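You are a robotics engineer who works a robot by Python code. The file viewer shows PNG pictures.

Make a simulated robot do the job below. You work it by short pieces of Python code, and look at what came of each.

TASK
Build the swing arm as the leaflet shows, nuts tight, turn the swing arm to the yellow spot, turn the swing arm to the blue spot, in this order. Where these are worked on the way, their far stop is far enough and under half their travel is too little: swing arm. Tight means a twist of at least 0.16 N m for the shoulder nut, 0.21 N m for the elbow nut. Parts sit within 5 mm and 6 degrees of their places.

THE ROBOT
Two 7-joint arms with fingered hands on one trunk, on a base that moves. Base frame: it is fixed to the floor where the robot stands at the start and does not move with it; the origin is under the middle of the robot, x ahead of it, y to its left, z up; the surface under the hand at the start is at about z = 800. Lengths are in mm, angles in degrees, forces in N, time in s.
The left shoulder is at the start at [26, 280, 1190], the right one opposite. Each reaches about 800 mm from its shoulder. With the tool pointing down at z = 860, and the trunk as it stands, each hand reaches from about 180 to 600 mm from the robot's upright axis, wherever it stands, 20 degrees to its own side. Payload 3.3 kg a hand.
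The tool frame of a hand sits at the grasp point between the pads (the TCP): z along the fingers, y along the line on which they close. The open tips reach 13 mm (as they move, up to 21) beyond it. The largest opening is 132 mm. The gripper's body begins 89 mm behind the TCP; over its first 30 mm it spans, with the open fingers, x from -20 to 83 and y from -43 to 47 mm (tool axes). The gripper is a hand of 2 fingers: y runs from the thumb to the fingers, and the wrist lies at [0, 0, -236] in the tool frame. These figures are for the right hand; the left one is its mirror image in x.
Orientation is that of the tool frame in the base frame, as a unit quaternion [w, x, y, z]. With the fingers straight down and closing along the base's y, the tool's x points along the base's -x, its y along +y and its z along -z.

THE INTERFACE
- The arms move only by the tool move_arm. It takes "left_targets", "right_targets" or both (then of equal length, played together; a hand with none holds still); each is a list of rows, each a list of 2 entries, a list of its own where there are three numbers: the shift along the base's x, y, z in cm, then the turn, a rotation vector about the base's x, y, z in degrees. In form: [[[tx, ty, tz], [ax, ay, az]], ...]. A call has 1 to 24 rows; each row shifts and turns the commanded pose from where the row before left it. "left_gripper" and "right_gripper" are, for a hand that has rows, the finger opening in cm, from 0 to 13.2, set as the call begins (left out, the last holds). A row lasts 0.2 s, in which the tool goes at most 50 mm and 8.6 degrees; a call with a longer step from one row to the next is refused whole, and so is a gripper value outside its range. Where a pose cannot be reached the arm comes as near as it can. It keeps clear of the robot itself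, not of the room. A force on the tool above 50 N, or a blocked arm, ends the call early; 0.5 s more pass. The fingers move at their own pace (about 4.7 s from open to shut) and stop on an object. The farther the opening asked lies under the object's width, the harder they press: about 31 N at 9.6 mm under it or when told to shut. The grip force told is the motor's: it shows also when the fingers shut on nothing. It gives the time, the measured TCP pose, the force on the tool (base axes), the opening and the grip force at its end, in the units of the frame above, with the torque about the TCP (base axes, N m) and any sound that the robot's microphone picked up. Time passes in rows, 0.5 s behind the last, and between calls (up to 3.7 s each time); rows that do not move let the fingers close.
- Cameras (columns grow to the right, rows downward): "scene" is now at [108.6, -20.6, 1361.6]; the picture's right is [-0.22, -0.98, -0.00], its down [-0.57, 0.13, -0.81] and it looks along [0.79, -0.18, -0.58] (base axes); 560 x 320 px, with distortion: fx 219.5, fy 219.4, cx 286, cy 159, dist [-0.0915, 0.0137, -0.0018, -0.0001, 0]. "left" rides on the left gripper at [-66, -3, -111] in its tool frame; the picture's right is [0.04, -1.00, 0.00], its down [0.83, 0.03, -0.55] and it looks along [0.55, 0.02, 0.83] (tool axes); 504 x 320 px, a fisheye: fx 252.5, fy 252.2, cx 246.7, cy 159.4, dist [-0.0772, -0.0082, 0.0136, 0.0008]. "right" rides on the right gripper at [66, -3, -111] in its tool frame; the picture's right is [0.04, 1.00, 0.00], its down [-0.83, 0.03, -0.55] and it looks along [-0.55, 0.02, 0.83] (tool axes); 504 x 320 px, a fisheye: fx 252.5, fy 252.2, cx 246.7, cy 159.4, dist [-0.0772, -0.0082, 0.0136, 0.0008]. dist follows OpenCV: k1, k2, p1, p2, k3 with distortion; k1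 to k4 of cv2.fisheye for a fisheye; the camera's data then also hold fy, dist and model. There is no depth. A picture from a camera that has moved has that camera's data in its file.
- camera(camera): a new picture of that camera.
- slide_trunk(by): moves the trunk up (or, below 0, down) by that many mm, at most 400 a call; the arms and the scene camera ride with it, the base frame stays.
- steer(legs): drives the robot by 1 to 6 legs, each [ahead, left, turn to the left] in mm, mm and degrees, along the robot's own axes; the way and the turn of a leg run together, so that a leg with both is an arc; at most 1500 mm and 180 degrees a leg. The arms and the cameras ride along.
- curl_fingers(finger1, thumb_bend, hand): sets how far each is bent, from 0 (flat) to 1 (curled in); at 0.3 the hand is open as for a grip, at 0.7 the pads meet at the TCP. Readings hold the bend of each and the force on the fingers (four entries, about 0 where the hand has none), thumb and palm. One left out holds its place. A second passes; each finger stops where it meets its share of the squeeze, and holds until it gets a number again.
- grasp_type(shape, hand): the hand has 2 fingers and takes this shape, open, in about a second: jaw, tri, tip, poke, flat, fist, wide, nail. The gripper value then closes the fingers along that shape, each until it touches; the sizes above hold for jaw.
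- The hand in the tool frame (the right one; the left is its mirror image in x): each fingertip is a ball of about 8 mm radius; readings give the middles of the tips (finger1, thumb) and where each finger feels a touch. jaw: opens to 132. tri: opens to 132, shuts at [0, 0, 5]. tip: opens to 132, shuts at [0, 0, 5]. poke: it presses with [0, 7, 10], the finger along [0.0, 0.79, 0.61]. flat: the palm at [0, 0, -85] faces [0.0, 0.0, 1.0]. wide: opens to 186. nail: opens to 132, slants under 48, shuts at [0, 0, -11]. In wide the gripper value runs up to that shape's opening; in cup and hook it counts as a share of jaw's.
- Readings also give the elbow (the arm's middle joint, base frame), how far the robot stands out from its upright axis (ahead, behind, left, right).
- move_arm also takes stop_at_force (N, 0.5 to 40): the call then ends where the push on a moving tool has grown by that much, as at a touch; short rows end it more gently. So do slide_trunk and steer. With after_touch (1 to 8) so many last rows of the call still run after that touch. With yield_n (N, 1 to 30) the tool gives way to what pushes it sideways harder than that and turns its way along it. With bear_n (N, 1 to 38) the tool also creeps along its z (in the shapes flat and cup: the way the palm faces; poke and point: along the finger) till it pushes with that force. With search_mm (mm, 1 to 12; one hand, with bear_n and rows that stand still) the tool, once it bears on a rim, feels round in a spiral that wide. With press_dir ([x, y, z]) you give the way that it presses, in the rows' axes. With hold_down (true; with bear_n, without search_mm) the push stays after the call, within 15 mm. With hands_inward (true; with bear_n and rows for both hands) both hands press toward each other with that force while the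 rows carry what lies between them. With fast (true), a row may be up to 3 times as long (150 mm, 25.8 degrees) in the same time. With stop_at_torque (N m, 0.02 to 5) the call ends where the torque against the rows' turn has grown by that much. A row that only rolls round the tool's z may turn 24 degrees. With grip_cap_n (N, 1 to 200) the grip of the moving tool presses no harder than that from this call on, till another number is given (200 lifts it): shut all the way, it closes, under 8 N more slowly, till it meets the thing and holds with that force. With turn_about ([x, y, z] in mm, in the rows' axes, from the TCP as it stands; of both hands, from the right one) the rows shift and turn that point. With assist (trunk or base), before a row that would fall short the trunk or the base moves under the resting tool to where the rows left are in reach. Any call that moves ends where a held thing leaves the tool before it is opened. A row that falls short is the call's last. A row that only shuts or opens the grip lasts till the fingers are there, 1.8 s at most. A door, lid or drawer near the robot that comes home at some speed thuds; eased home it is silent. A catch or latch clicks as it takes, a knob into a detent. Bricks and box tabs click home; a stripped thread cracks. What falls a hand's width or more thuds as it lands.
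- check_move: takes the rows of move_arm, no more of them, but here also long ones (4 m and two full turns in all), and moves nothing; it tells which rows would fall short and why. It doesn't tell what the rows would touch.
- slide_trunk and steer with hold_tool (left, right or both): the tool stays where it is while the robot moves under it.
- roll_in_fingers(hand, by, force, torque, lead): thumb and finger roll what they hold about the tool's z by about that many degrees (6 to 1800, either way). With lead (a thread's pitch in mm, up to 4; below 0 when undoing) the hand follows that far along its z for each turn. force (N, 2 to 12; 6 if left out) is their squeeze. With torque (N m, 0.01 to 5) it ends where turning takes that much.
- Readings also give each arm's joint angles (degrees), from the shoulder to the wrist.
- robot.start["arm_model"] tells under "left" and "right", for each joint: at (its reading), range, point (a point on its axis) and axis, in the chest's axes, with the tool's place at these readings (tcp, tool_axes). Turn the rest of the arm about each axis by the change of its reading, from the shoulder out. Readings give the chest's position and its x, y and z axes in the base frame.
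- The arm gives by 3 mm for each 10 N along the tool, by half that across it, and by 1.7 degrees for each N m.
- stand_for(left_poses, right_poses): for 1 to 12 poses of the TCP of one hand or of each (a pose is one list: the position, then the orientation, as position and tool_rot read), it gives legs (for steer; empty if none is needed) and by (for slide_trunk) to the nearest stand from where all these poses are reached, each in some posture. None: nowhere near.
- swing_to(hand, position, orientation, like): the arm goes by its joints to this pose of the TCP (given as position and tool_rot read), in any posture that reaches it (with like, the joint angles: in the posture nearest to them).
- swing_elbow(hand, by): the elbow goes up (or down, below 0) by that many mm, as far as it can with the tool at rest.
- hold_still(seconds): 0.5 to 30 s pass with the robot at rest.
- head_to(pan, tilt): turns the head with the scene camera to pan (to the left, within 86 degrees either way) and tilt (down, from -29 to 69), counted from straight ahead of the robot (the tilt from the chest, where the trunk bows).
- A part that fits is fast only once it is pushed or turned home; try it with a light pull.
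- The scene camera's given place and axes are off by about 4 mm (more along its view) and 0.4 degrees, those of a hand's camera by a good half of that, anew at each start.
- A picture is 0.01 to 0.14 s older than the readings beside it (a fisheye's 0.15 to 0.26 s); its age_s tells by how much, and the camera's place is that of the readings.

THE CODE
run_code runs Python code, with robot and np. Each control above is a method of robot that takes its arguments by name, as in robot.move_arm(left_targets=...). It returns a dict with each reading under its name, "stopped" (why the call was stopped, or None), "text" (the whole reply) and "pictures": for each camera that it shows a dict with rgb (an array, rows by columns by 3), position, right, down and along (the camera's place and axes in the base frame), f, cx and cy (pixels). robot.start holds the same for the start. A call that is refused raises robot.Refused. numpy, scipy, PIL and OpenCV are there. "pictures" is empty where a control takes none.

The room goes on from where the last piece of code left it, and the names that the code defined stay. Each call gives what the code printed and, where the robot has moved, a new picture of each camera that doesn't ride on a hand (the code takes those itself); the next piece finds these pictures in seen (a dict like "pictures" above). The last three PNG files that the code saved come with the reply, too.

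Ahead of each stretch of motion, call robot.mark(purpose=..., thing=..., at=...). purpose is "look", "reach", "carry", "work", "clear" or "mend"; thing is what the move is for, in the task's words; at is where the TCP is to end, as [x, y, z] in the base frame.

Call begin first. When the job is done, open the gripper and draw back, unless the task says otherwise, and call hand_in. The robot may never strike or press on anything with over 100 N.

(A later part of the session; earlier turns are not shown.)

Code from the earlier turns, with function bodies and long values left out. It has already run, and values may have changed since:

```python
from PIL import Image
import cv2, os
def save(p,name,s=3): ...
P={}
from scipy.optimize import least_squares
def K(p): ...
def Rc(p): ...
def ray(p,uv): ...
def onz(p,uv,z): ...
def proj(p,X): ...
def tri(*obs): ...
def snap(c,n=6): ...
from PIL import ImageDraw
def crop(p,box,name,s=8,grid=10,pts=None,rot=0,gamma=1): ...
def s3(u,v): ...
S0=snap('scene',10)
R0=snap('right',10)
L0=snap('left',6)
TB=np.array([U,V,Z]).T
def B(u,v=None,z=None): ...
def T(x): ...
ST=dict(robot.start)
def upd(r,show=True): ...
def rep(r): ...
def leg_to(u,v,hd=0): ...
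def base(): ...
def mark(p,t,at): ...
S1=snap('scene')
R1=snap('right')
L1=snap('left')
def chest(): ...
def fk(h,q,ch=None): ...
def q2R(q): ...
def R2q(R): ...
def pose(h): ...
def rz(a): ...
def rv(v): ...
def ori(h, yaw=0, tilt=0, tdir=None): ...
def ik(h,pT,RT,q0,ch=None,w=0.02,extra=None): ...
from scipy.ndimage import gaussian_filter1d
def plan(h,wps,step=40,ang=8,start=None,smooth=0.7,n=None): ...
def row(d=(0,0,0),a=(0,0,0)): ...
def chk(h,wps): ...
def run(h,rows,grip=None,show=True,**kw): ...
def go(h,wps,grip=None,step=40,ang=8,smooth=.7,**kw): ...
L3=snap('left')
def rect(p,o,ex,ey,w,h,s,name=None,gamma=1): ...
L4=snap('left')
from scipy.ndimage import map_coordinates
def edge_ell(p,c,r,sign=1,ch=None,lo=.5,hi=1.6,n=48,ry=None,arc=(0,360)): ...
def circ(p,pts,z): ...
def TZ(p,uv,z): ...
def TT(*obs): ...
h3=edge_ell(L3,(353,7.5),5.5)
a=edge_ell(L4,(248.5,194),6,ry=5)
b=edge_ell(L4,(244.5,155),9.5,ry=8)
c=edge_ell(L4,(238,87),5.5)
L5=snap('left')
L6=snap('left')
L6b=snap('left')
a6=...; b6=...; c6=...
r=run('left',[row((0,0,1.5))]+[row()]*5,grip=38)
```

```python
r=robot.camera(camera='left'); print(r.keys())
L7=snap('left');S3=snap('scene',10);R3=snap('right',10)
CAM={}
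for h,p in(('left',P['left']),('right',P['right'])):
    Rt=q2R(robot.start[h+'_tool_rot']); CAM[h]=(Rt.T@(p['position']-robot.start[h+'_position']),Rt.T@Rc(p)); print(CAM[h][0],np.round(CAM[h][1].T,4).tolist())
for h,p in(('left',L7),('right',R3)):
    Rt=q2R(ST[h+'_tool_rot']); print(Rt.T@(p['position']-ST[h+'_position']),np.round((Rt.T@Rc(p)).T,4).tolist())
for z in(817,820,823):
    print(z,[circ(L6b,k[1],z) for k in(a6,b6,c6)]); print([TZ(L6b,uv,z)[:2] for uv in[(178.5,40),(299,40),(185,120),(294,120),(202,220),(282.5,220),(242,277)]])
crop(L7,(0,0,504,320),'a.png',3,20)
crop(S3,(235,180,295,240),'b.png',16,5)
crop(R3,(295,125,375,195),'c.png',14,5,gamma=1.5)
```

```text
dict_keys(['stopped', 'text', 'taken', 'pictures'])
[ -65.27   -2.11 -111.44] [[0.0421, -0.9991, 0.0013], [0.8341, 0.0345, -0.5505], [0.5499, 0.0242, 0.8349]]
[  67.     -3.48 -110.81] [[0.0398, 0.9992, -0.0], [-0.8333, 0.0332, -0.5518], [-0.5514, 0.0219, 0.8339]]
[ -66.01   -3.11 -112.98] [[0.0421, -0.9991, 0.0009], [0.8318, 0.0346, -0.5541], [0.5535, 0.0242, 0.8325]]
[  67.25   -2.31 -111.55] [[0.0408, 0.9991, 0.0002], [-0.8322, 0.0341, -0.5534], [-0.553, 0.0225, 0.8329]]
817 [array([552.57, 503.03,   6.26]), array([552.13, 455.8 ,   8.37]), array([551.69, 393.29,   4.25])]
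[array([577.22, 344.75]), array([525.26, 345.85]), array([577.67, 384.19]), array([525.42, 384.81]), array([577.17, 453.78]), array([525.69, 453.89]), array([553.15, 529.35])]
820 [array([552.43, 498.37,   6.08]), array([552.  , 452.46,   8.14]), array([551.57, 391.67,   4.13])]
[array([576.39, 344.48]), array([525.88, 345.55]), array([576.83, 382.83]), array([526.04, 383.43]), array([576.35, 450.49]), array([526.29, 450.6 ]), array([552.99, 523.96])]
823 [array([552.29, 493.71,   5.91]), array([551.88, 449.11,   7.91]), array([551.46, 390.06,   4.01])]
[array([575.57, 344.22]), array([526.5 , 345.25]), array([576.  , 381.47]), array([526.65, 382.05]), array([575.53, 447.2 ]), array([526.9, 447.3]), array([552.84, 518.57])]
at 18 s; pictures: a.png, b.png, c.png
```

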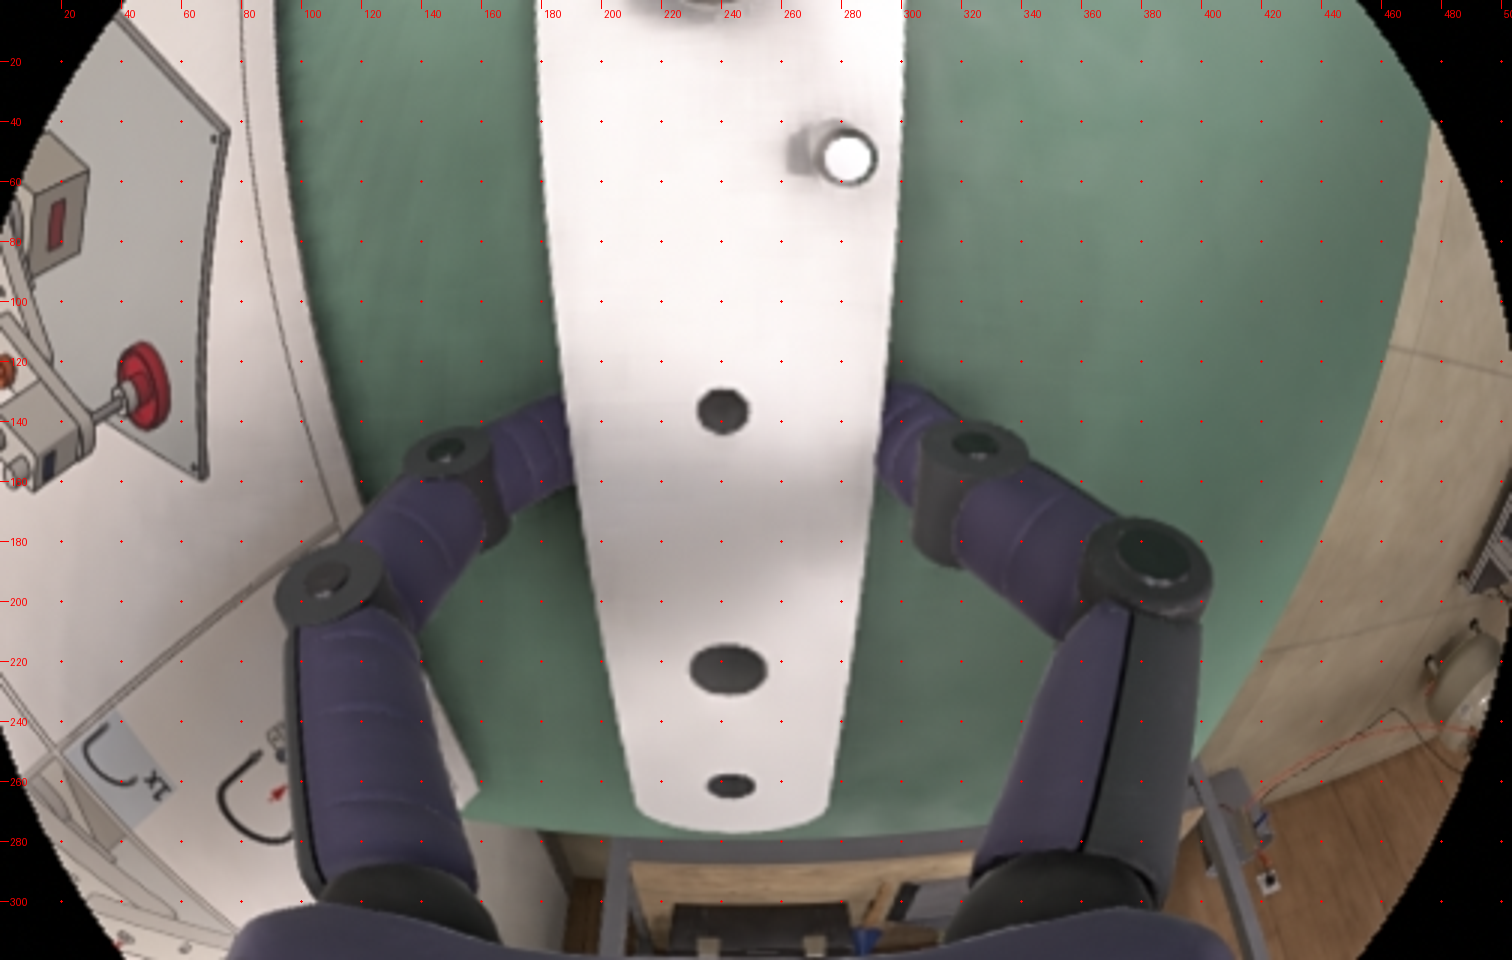

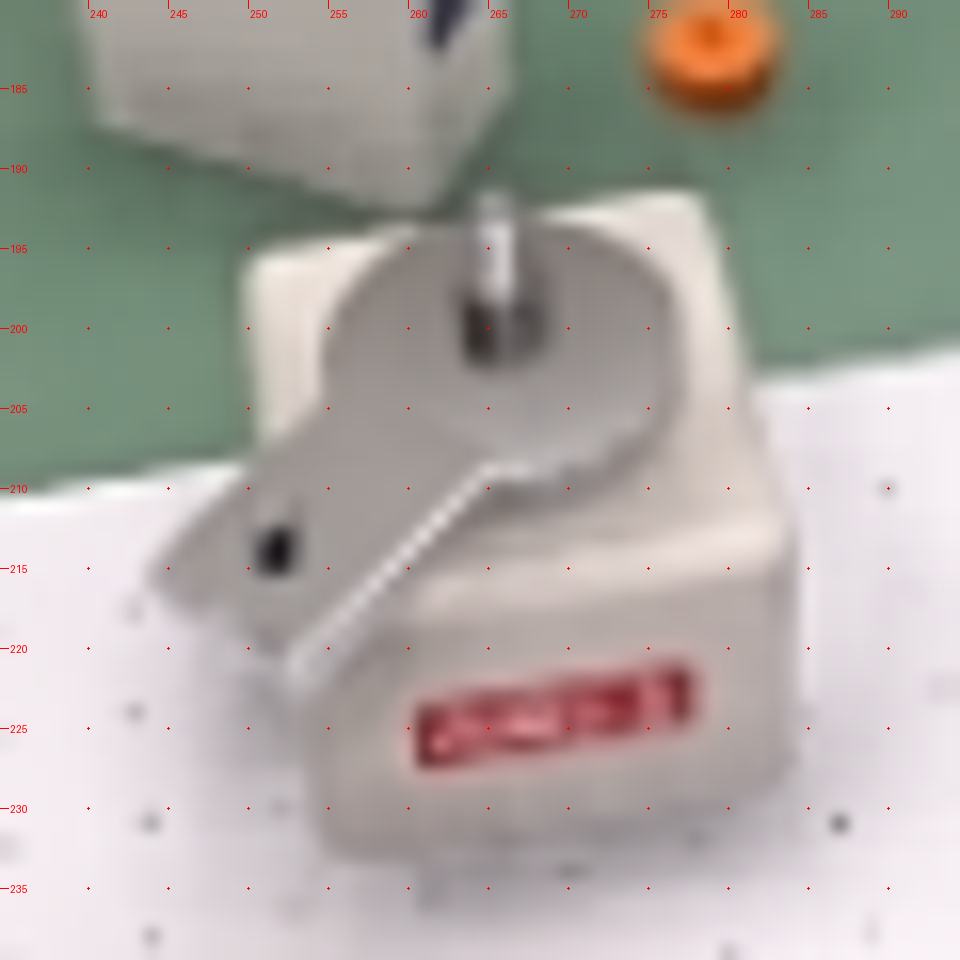

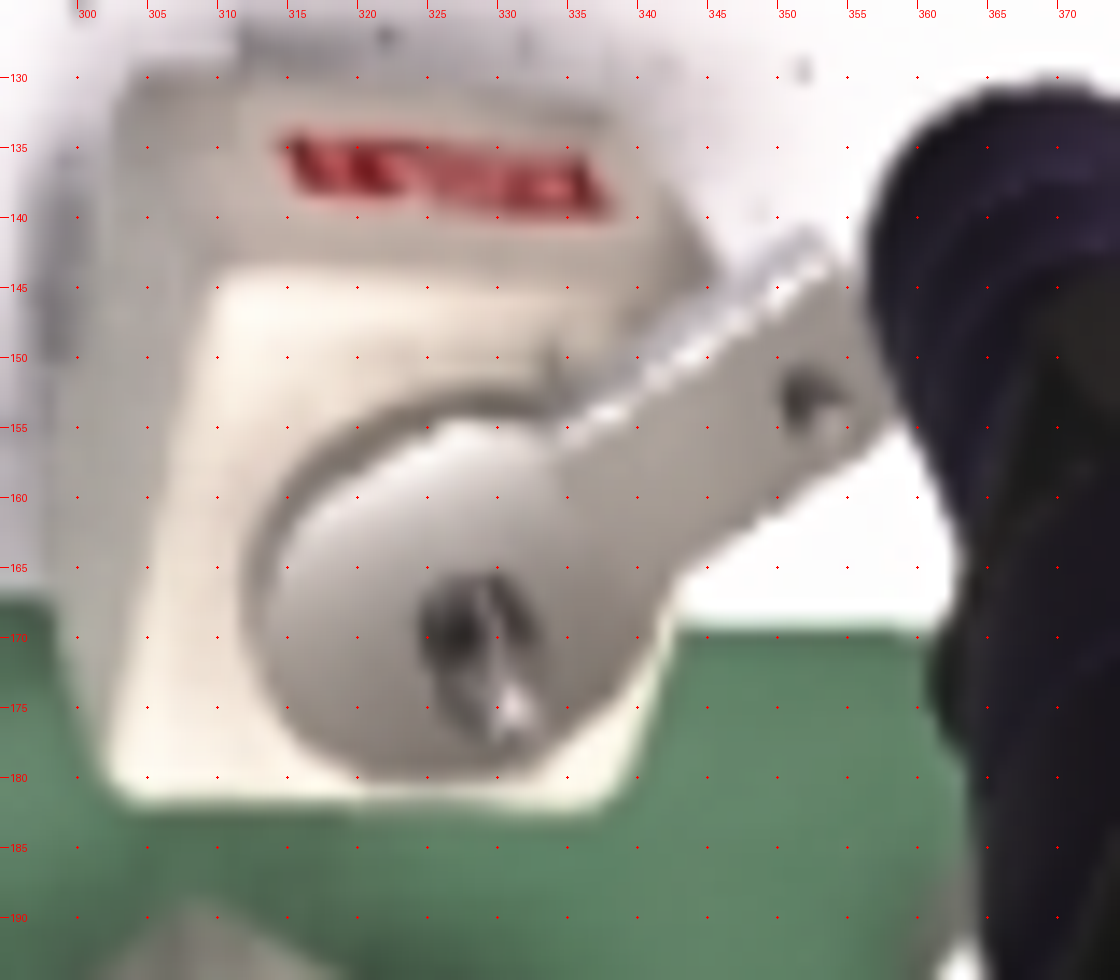

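```python
def orth(M): u,s,vt=np.linalg.svd(M); return u@vt
MNT={'left':(np.array([-66,-3,-111.]),orth(np.array([[0.041,-0.9991,0.0005],[0.833,0.034,-0.552],[0.552,0.023,0.8335]]).T)),
     'right':(np.array([66,-3,-111.]),orth(np.array([[0.041,0.9991,0.0005],[-0.833,0.034,-0.552],[-0.552,0.023,0.8335]]).T))}
def cpose(h,p):
    R=TB.T@orth(Rc(p))@MNT[h][1].T; return T(p['position'])-R@MNT[h][0],R
def vcam(h,pT,RT):
    p=dict(P[h]); M=TB@RT@MNT[h][1]; p.update(position=B(np.array(pT,float)+RT@MNT[h][0]),right=M[:,0],down=M[:,1],along=M[:,2]); return p
def pj(p,XT): return proj(p,np.atleast_2d(np.array(XT,float))@TB.T)
def yawof(h,R):
    x=R[:,0]*(1 if h=='left' else -1); return np.degrees(np.arctan2(x[1],x[0]))
print(cpose('left',L7)[0],yawof('left',cpose('left',L7)[1]),cpose('left',L6b)[0])
print('stud tip',TT((S3,(265.2,192.3)),(R3,(331.5,176.3))))
print('disc c',TT((S3,(266,201)),(R3,(327.5,167.5))))
print('pin base',TT((S3,(251.9,214.3)),(R3,(351.6,152.3))))
print('corner',TT((S3,(252.8,221)),(R3,(353.3,143))))
for p,a_,b_ in((S3,(266,201),(251.9,214.3)),(R3,(327.5,167.5),(351.6,152.3)),(S3,(264.8,209),(252.8,221)),(R3,(334.5,156.3),(353.3,143))):
    d=TZ(p,a_,897)-TZ(p,b_,897); print(TZ(p,a_,897),np.linalg.norm(d),np.degrees(np.arctan2(d[1],d[0])))
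im=Image.fromarray(L7['rgb']).resize((1512,960));d=ImageDraw.Draw(im)
for i,(pp,yw) in enumerate([((690,0,990),0),((700,-10,990),10),((670,-10,985),-10),((690,-30,985),-20),((660,-60,985),-42),((650,-110,985),-42),((700,10,985),20),((600,20,985),-25)]):
    uv=pj(vcam('left',pp,ori('left',yw)),[[762,-118,928],[762,-118,897],[718,-77,897]])*3
    d.line([tuple(q) for q in uv],fill='red',width=2); d.text(tuple(uv[0]),str(i),fill='yellow',font_size=24)
im.save('a.png')
```

```text
[546.74 400.76 816.02] 91.8918724890075 [548.34 401.55 814.31]
stud tip (array([ 762.07, -118.32,  928.5 ]), [[0.3, 0.6], [0.3, 0.9]])
disc c (array([ 762.82, -118.08,  895.16]), [[0.0, 0.1], [0.0, 0.1]])
pin base (array([722.57, -73.89, 895.36]), [[-0.1, -0.2], [-0.1, -0.3]])
corner (array([702.93, -74.11, 891.46]), [[-0.2, -0.3], [-0.1, -0.4]])
[ 761.33 -117.89  897.  ] 59.90777384902151 -46.8855244123007
[ 761.33 -119.03  897.  ] 59.32730873233953 -48.81198023693848
[ 732.21 -110.63  897.  ] 50.10279476335774 -46.08077562596877
[ 733.82 -110.32  897.  ] 47.17668392348047 -45.6175666793913
at 18 s; pictures: a.png
```

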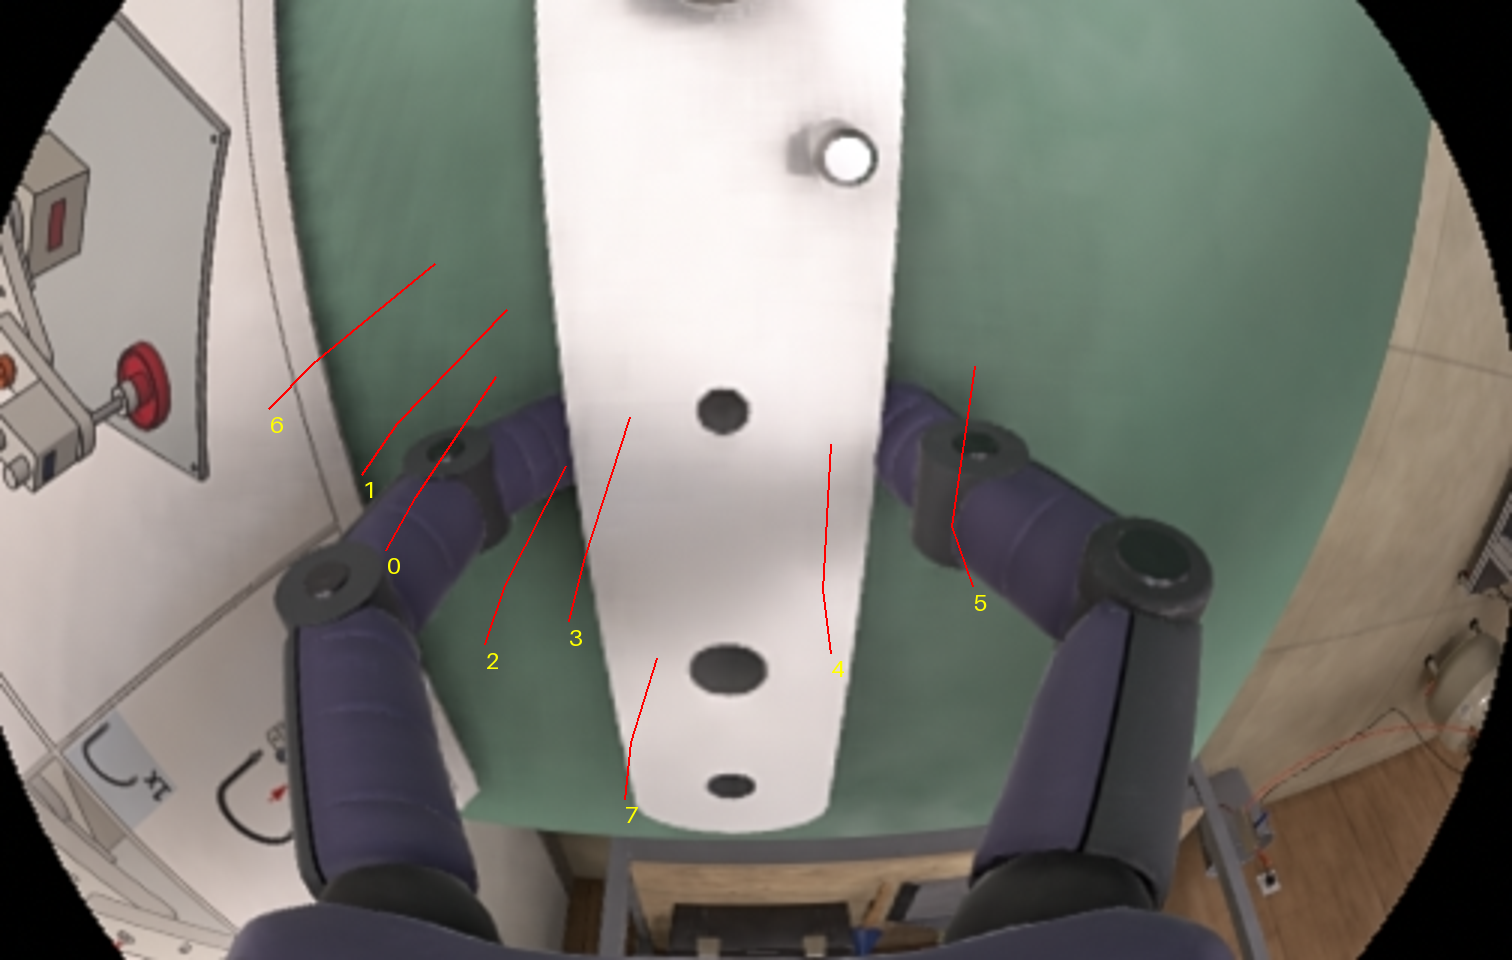

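```python
def boxpts(lo,hi,d=12):
    g=np.meshgrid(*[np.linspace(l,h,max(2,int((h-l)/d)+1)) for l,h in zip(lo,hi)]); return np.stack([x.ravel() for x in g],1)
def dbox(X,c,half,R=np.eye(3)):
    q=abs((X-c)@R)-half; return np.linalg.norm(np.maximum(q,0),axis=1)+np.minimum(q.max(1),0)
e1=np.array([157,0,264.]);e1/=np.linalg.norm(e1)
OBS={'leaflet':(np.array([697,323,934.]),np.array([154,217,3.]),np.array([e1,[0,1,0],np.cross(e1,[0,1,0])]).T),
     'ped':(np.array([762,-118,850.]),np.array([52,45,46.]),np.eye(3)),
     'stud':(np.array([762,-118,910.]),np.array([8,8,19.]),np.eye(3)),
     'rod':(np.array([615,-503,912.]),np.array([14,14,113.]),np.eye(3))}
def handpts(h,w=60):
    s=1 if h=='right' else -1; e=max(w/2+32,60)
    return np.concatenate([boxpts((-22,-47,-190),(30,47,-85))*[s,1,1],boxpts((45,-25,-135),(85,20,-92))*[s,1,1],boxpts((-13,e-22,-85),(13,e,-15)),boxpts((-13,-e,-85),(13,-e+22,-15)),boxpts((-8,w/2,-15),(8,w/2+22,13)),boxpts((-8,-w/2-22,-15),(8,-w/2,13))])
def sweep(h,rows,held=None,w=60,start=None):
    p,R=start or pose(h); X=handpts(h,w); out={}
    for i,rw in enumerate(rows):
        p=p+T(np.array(rw[0])*10);R=rv(T(rw[1]))@R
        for nm,Y in(('hand',X),('held',held)):
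            if Y is None: continue
            for k,o in OBS.items():
                dd=dbox(p+Y@R.T,*o).min()
                if dd<out.get((nm,k),(120,))[0]: out[(nm,k)]=(int(dd),i)
    print(len(rows),'rows',out)
link1=boxpts((-112,-25,-6),(122,25,15))
W=[([543,398,850],None),([525,300,930],ori('left',80)),([540,100,980],ori('left',42)),([610,0,985],ori('left',22)),([700,-10,985],ori('left',14))]
sweep('left',plan('left',W,35,7),link1); chk('left',W+[([727,-80,965],ori('left',-45)),([727,-80,908],None)])
```

```text
17 rows {('hand', 'leaflet'): (32, 0), ('held', 'leaflet'): (21, 13), ('hand', 'ped'): (76, 16), ('held', 'ped'): (83, 16), ('hand', 'stud'): (75, 16), ('held', 'stud'): (94, 16)}
left hand would fall short: row 5, 6, 7 (row 5: the arm would meet the robot's body; short by 29.0 mm and 2.0 degrees; no clear posture reaches the last pose from here; it does with the base 71.0 mm ahead and -71.0 to the left; it does with the tool turned by [-7.0, -29.0, 0.0] degrees about the base axes; with assist the robot looks for a place from which the rows are in reach)
left fingertips at the last pose, as now bent (base frame): [[658.0, -272.0, 905.0], [710.0, -242.0, 905.0]]
at 18 s; pictures: scene
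```

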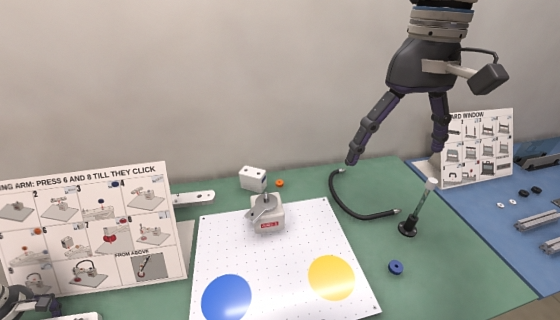

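```python
mark('carry','upper arm',[560,50,985])
r=go('left',[([543,398,850],None),([525,300,930],ori('left',80)),([530,140,980],ori('left',48)),([560,50,985],ori('left',30))],step=35,ang=7)
if not r['stopped']:
    print(leg_to(218,-240,-45))
    r=upd(robot.steer(legs=[leg_to(218,-240,-45)],hold_tool='left')); print(base())
    upd(robot.head_to(pan=50,tilt=45),False)
```

```text
t 21.7 stopped: None
   left_touch : [[-0.1, 26.4, 4.7], [0.1, -24.0, 3.9]]
   left joints allow a turn about the tool's z of : [310.0, -50.0]
   left T [561.   47.7 987.3] F [ 0.3  1.  -2.3] M [-0.02  0.01 -0.02] w 45.4 g 24.3 j [ 125   10 -110  107  -67   28  126]
   right T [ 553.3 -295.7 1182.1] F [ 0.1 -0.1 -0.2] M [-0.01 -0.02  0.01] w 131.9 g 0.0 j [ 158   20 -124   96  -84   60   60]
[73.22429041906729, -164.27324245001267, -45.6]
t 24.8 stopped: None
   left_touch : [[0.1, 26.2, 5.1], [-0.6, -23.1, 4.5]]
   cut short : leg 1
   left T [561.8  49.2 987.8] F [-0.2  0.  -2.6] M [-0.    0.01  0.01] w 45.4 g 24.4 j [ 133   42 -111  141  -72   25  143]
   right T [ 490.9 -443.  1183.1] F [-0.1  0.6  0. ] M [-0.01 -0.01  0.  ] w 131.9 g 0.0 j [ 158   19 -124   95  -84   60   59]
(array([ 225.9, -128. ]), np.float64(-16.0))
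at 26 s; pictures: scene
```

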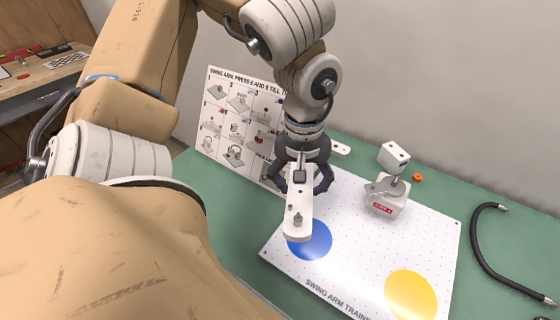

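```python
print(r['text'][-900:])
W=[([620,0,985],ori('left',20)),([700,-10,985],ori('left',14))]
sweep('left',plan('left',W,35,7),link1); chk('left',W+[([727,-80,965],ori('left',-45)),([727,-80,908],None),([762,-118,935],None)])
```

```text
5.1], [-0.6, -23.1, 4.5]]
left_joint angles: [132.7, 42.4, -110.8, 140.9, -71.7, 24.6, 142.6]
left_elbow: [604.0, 109.6, 1333.4]
right_position: [366.3, -550.5, 1183.1]
right_tool_rot: [-0.001, 0.263, 0.965, 0.002]
right_contact_force: [0.1, 0.6, 0.0]
right_wrist_torque: [-0.01, -0.01, 0.0]
right_width: 131.9
right_finger_force: 0.0
right_shape: jaw
right_bend: [0.3, 0.3]
right_finger forces: [0.0, 0.1, 0.1, 0.0, 0.1, 0.1]
right_fingertips: [[0.6, 74.1, 5.0], [0.0, -73.1, 4.1]]
right_joint angles: [158.3, 19.4, -124.0, 95.4, -84.1, 59.9, 59.4]
right_elbow: [143.3, -561.5, 1443.5]
trunk travel left (down, up): [-470.0, 291.0]
robot x, y, heading: [187.3, -179.8, -30.3]
stands out: [385.0, 281.0, 526.0, 425.0]
chest position: [200.6, -184.1, 1187.8]
chest axes: [[0.8631, -0.5041, -0.0304], [0.5043, 0.8635, -0.0008], [0.0267, -0.0147, 0.9995]]
head pan, tilt: [-12.6, 35.6]
cut short: leg 1
5 rows {('held', 'leaflet'): (25, 0), ('hand', 'leaflet'): (60, 4), ('hand', 'ped'): (76, 4), ('held', 'ped'): (83, 4), ('hand', 'stud'): (75, 4), ('held', 'stud'): (94, 4)}
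every row is in reach
left fingertips at the last pose, as now bent (base frame): [[682.0, -320.0, 929.0], [734.0, -289.0, 930.0]]
at 26 s; pictures: scene
```

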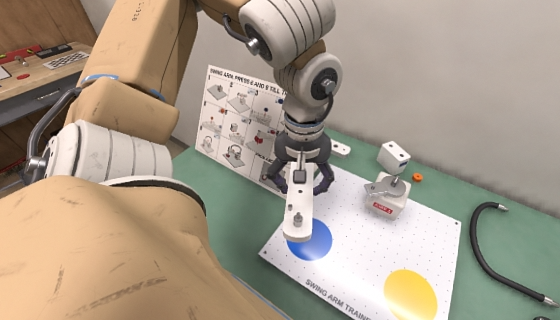

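```python
mark('carry','upper arm',[700,-10,985])
r=go('left',[([615,-5,985],ori('left',19)),([700,-10,985],ori('left',14))],step=30,ang=7)
```

```text
t 28.9 stopped: None
   left_touch : [[-1.1, 25.5, 5.3], [0.2, -24.4, 4.5]]
   left joints allow a turn about the tool's z of : [280.0, -70.0]
   left T [700.4  -8.8 984.2] F [ 1.3  0.1 -2.6] M [-0.02  0.01 -0.01] w 45.4 g 24.0 j [ 125   26 -120   97  -72   27   98]
   right T [ 491.  -443.5 1183. ] F [ 0.3 -0.  -0.3] M [-0.01 -0.    0.  ] w 131.9 g 0.0 j [ 158   20 -124   96  -84   60   59]
at 29 s; pictures: scene
```

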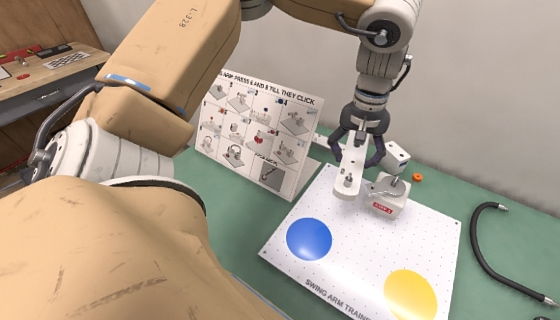

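```python
L8=snap('left');S4=snap('scene');R4=snap('right')
print(cpose('left',L8))
crop(L8,(0,0,504,320),'a.png',3,20)
crop(L8,(85,65,205,185),'b.png',10,5,pts=pj(L8,[[762,-118,928],[762,-118,895],[721.5,-74,895]]))
```

```text
(array([700.64,  -9.83, 984.51]), array([[ 0.97,  0.25,  0.01],
       [ 0.25, -0.97, -0.  ],
       [ 0.  ,  0.  , -1.  ]]))
at 29 s; pictures: a.png, b.png
```

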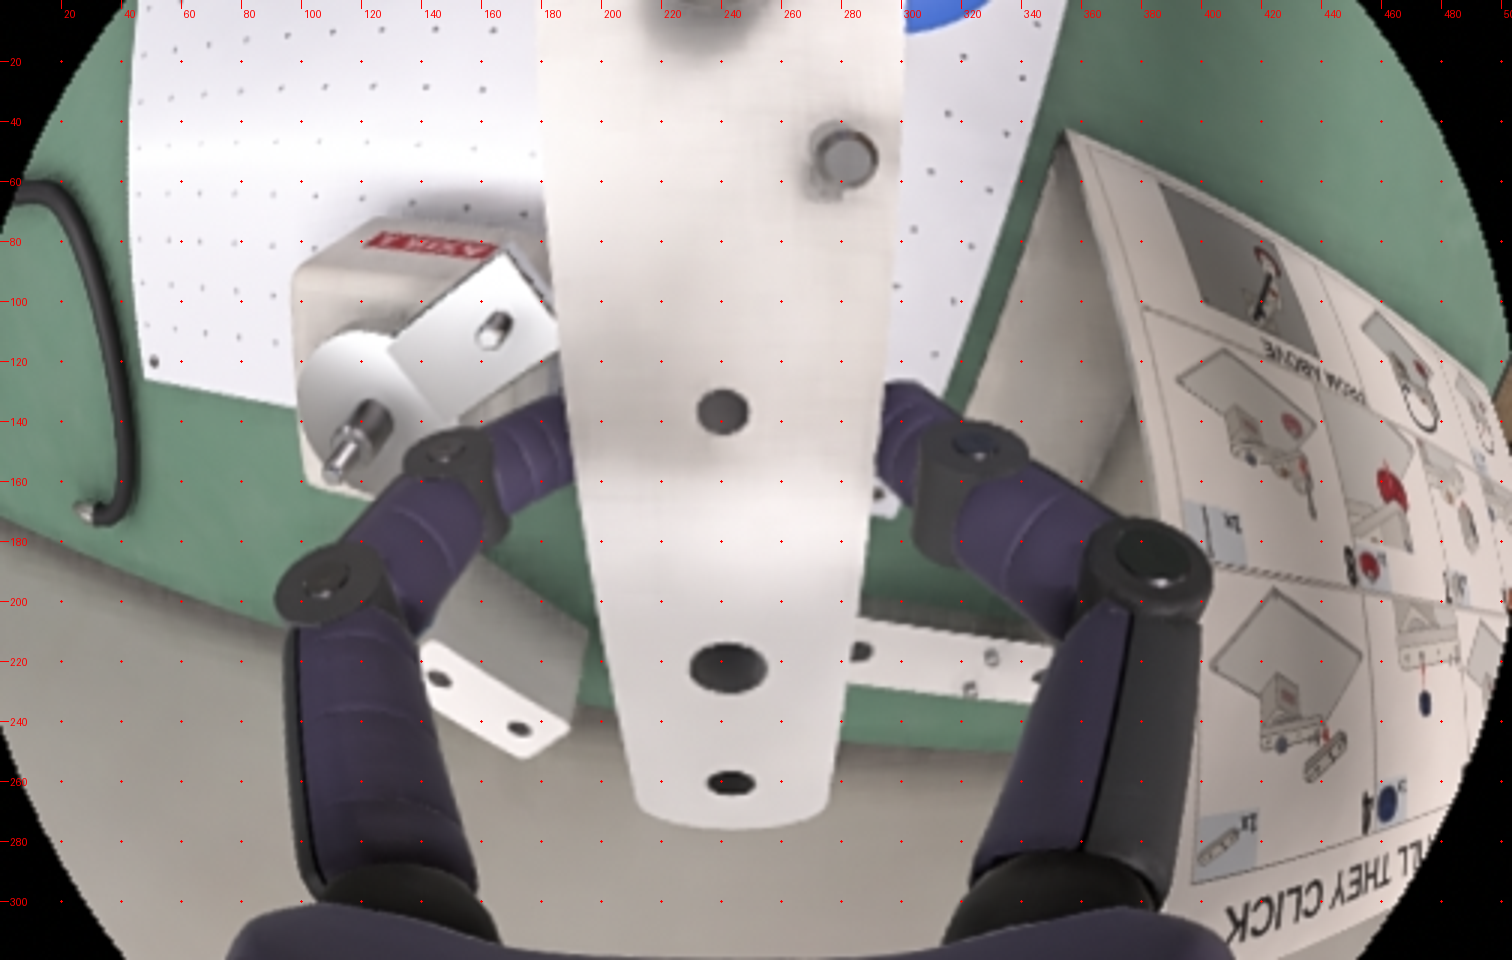

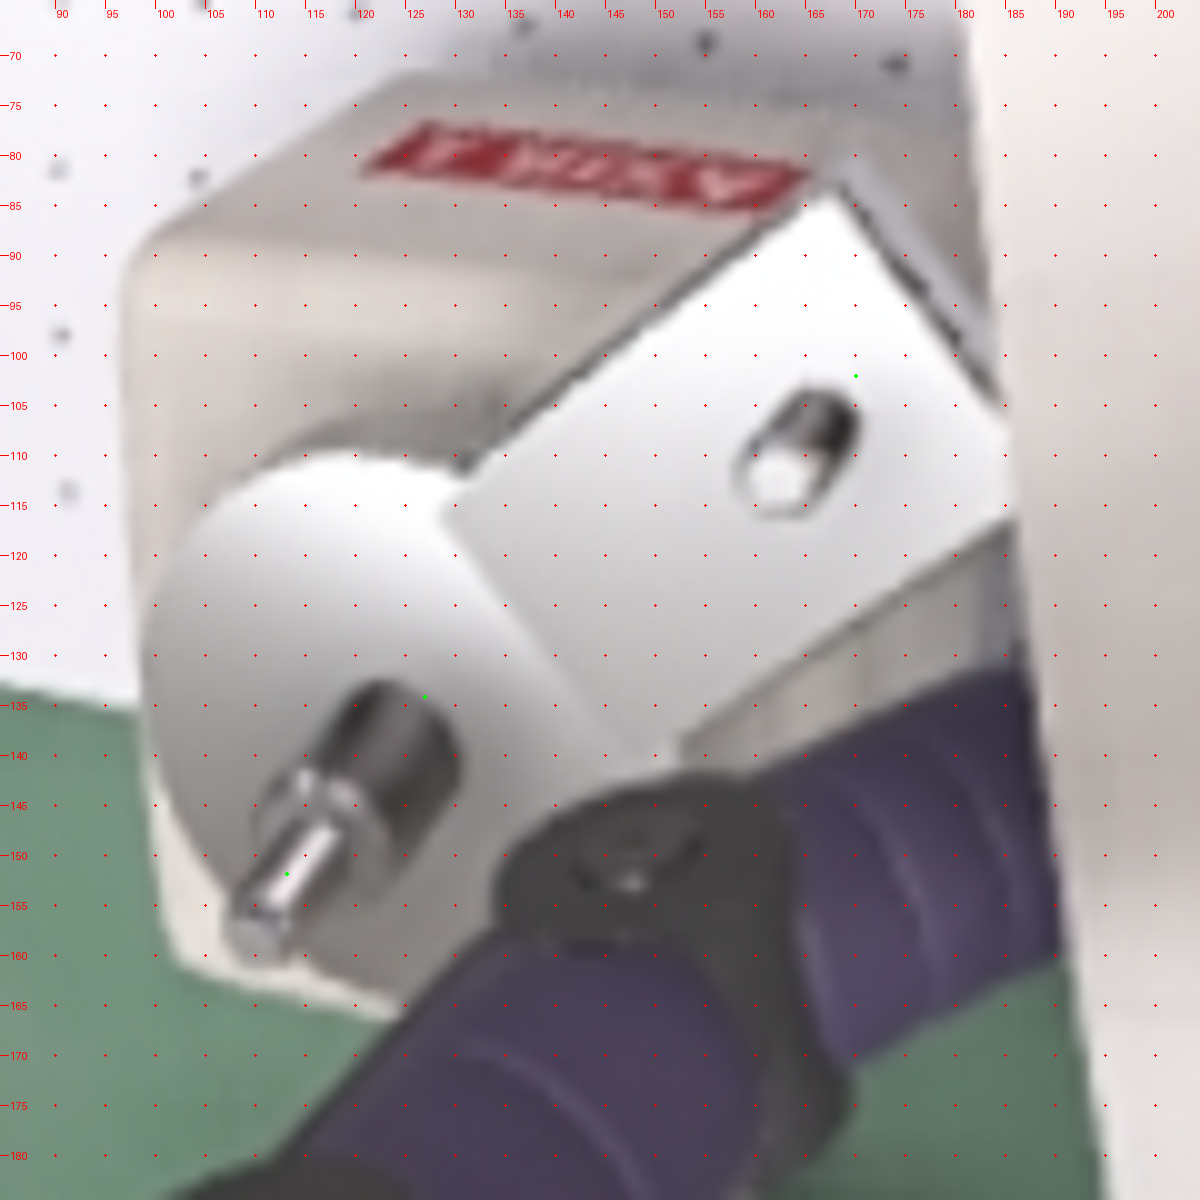

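```python
for z in(895,900,905):
    s=TZ(L8,(123.7,139.7),z);q=TZ(L8,(166.3,107.3),z);d=s-q
    e=TZ(L8,(131.5,112.5),z)-TZ(L8,(167,84.3),z);e2=TZ(L8,(152.3,138.2),z)-TZ(L8,(185,116.3),z)
    print(z,s,q,np.linalg.norm(d),[np.degrees(np.arctan2(k[1],k[0])).round(1) for k in(d,e,e2)],TZ(L8,(116.8,148.7),z+18),TZ(L8,(110.3,157.5),z+33))
def blob(p,c,r=3.5,sign=-1,ch=None):
    a=p['rgb'].astype(float); g=a.mean(2) if ch is None else a@np.array(ch,float); c=np.array(c,float)
    yy,xx=np.mgrid[:g.shape[0],:g.shape[1]]
    for _ in range(4):
        m=np.hypot(xx-c[0],yy-c[1])<=r; v=sign*g[m]; w=np.maximum(v-(v.max()*.35+np.median(v)*.65),0)
        c=np.array([(w*xx[m]).sum(),(w*yy[m]).sum()])/w.sum()
    return c
views=dict(S0=S0,R0=R0,L0=L0,S1=S1,R1=R1,L1=L1,S3=S3,R3=R3,S4=S4,R4=R4,L8=L8)
feat=dict(FL=[465,81,809],FR=[464,-317,809],BL=[805,80,809],BR=[805,-316,809])
def sheet(views,feat,name,h=14,s=5):
    W=Image.new('RGB',(len(views)*2*h*s,len(feat)*2*h*s)); d=ImageDraw.Draw(W)
    for i,(vn,p) in enumerate(views.items()):
        for j,(fn,X) in enumerate(feat.items()):
            uv=pj(p,X); u,v=np.round(uv).astype(int)
            if 0<u<p['rgb'].shape[1] and 0<v<320:
                W.paste(Image.fromarray(p['rgb']).crop((u-h,v-h,u+h,v+h)).resize((2*h*s,2*h*s),Image.BICUBIC),(i*2*h*s,j*2*h*s))
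                d.text((i*2*h*s+2,j*2*h*s),f'{vn} {fn} {u},{v}',fill='red'); x=i*2*h*s+(uv[0]-u+h+.5)*s;y=j*2*h*s+(uv[1]-v+h+.5)*s; d.ellipse([x-1,y-1,x+1,y+1],fill='red')
    W.save(name)
sheet(views,feat,'a.png')
crop(R4,(0,0,504,320),'b.png',3,20)
crop(S4,(330,130,440,230),'c.png',10,5)
```

```text
895 [ 769.17 -122.21  895.  ] [727.1  -77.17 895.  ] 61.635805935449326 [np.float64(-46.9), np.float64(-46.6), np.float64(-47.1)] [ 768.71 -121.9   913.  ] [ 768.9  -122.05  928.  ]
900 [ 765.83 -119.73  900.  ] [724.81 -75.82 900.  ] 60.09645014285572 [np.float64(-46.9), np.float64(-46.6), np.float64(-47.1)] [ 765.05 -119.19  918.  ] [ 764.91 -119.09  933.  ]
905 [ 762.49 -117.25  905.  ] [722.51 -74.46 905.  ] 58.55709435026204 [np.float64(-46.9), np.float64(-46.6), np.float64(-47.1)] [ 761.39 -116.47  923.  ] [ 760.92 -116.12  938.  ]
at 29 s; pictures: a.png, b.png, c.png
```

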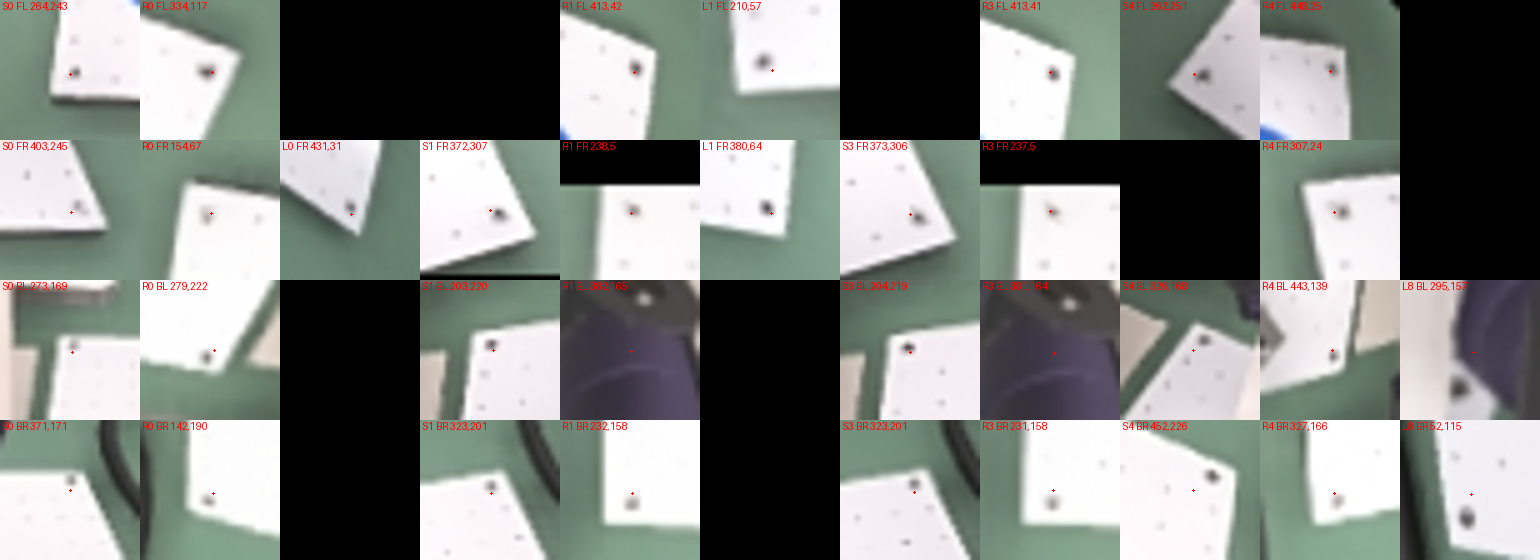

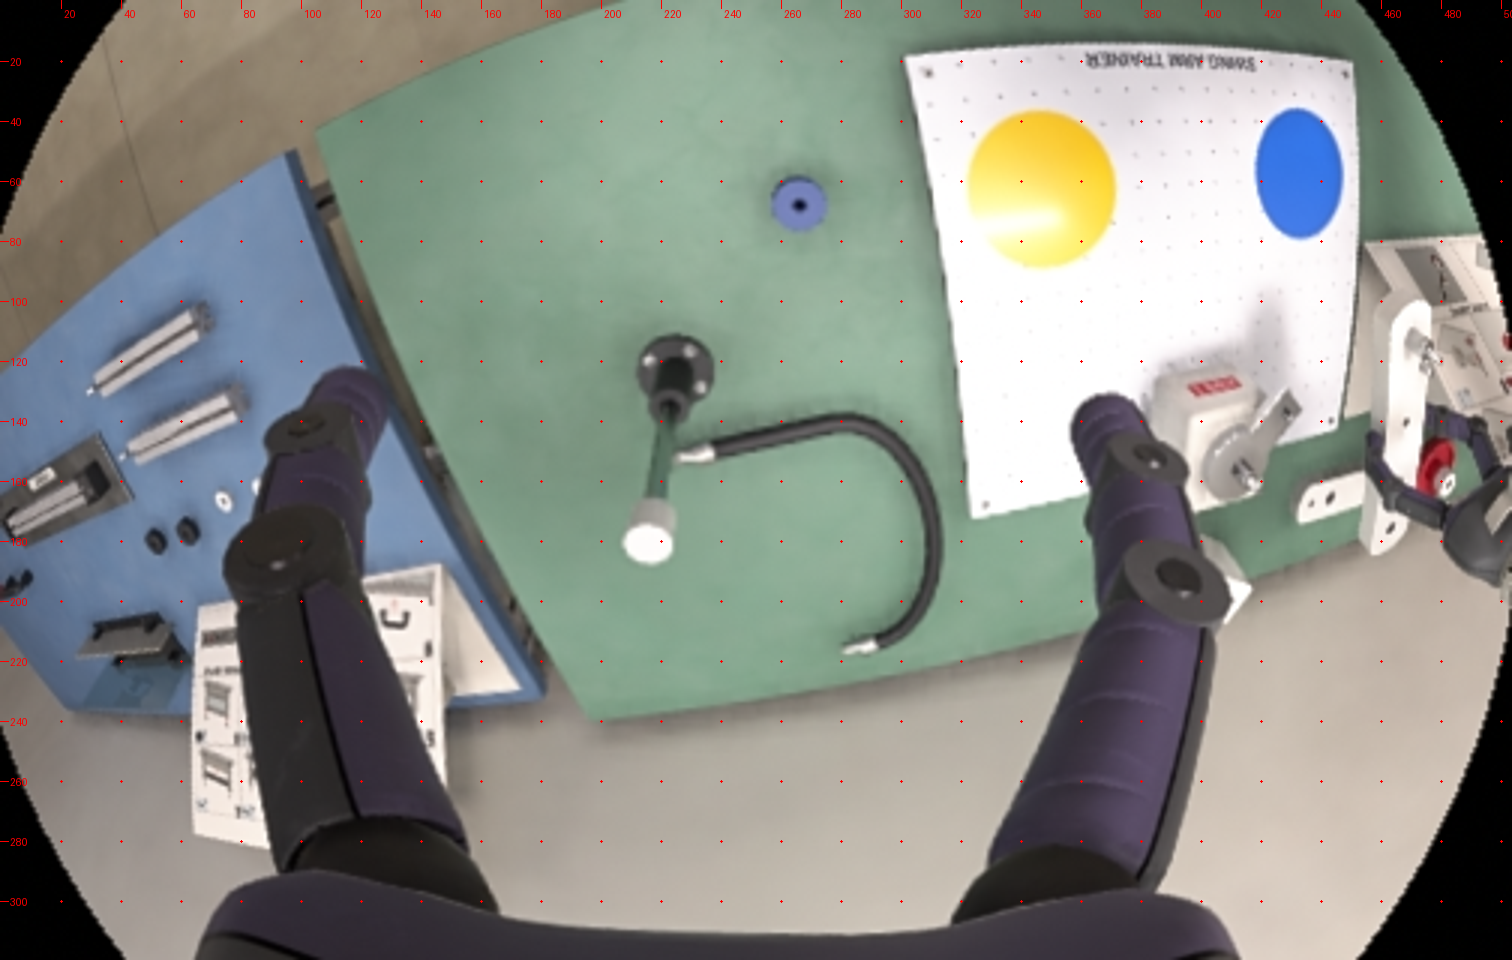

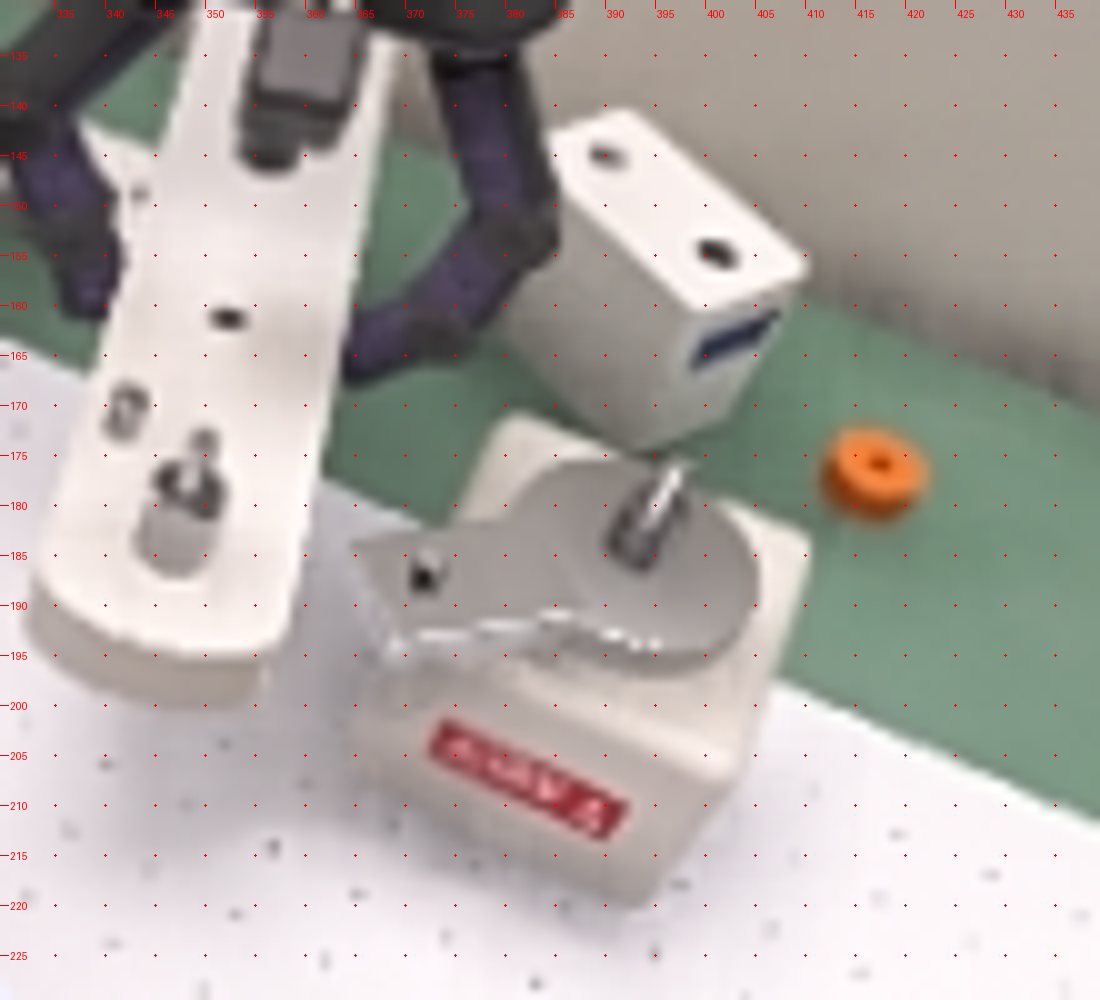

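```python
def tipsheet(lst,name):
    W=Image.new('RGB',(400*4,400*((len(lst)+1)//2)));d=ImageDraw.Draw(W)
    for i,(h,p,tips) in enumerate(lst):
        pp,RR=cpose(h,p) if 'raw' not in p else cpose(h,p['raw'])
        for j,t in enumerate(tips):
            X=pp+RR@np.array(t);uv=pj(p,X);u,v=np.round(uv).astype(int);k=2*i+j;ox,oy=400*(k%4),400*(k//4)
            W.paste(Image.fromarray((255*(p['rgb']/255.)**.6).astype(np.uint8)).crop((u-25,v-25,u+25,v+25)).resize((400,400),Image.BICUBIC),(ox,oy))
            w=X-T(p['position']);w/=np.linalg.norm(w);a_=np.cross(w,[0,0,1]);a_/=np.linalg.norm(a_);b_=np.cross(w,a_)
            for q in pj(p,[X+8*(a_*np.cos(s)+b_*np.sin(s)) for s in np.linspace(0,6.28,40)]):
                x=ox+(q[0]-u+25.5)*8;y=oy+(q[1]-v+25.5)*8;d.ellipse([x-1,y-1,x+1,y+1],fill='red')
    W.save(name)
tipsheet([('left',L0,[[0,74,5],[0,-74.5,5]]),('left',L6b,[[0,43.2,5.2],[0,-43.2,5.2]]),('right',R0,[[0,74,5],[0,-74.5,5]]),('right',R4,[[0,74,5],[0,-74.5,5]])],'a.png')
views=dict(S0=S0,R0=R0,L0=L0,S3=S3,R3=R3,L1=L1,L6b=L6b,S4=S4,R4=R4,L8=L8)
feat2=dict(bn=[538,-419,817],on=[921,-185,817],bx1=[948,-73,872],bx2=[930,-113,872],l2h=[912,100,820],l1a=[550,499,820],l1b=[550,453,820],l1c=[550,392,820],knob=[615,-503,1020],lTR=[774,109,1066],lBR=[622,106,805])
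sheet(views,feat2,'b.png')
```

```text
at 29 s; pictures: a.png, b.png
```

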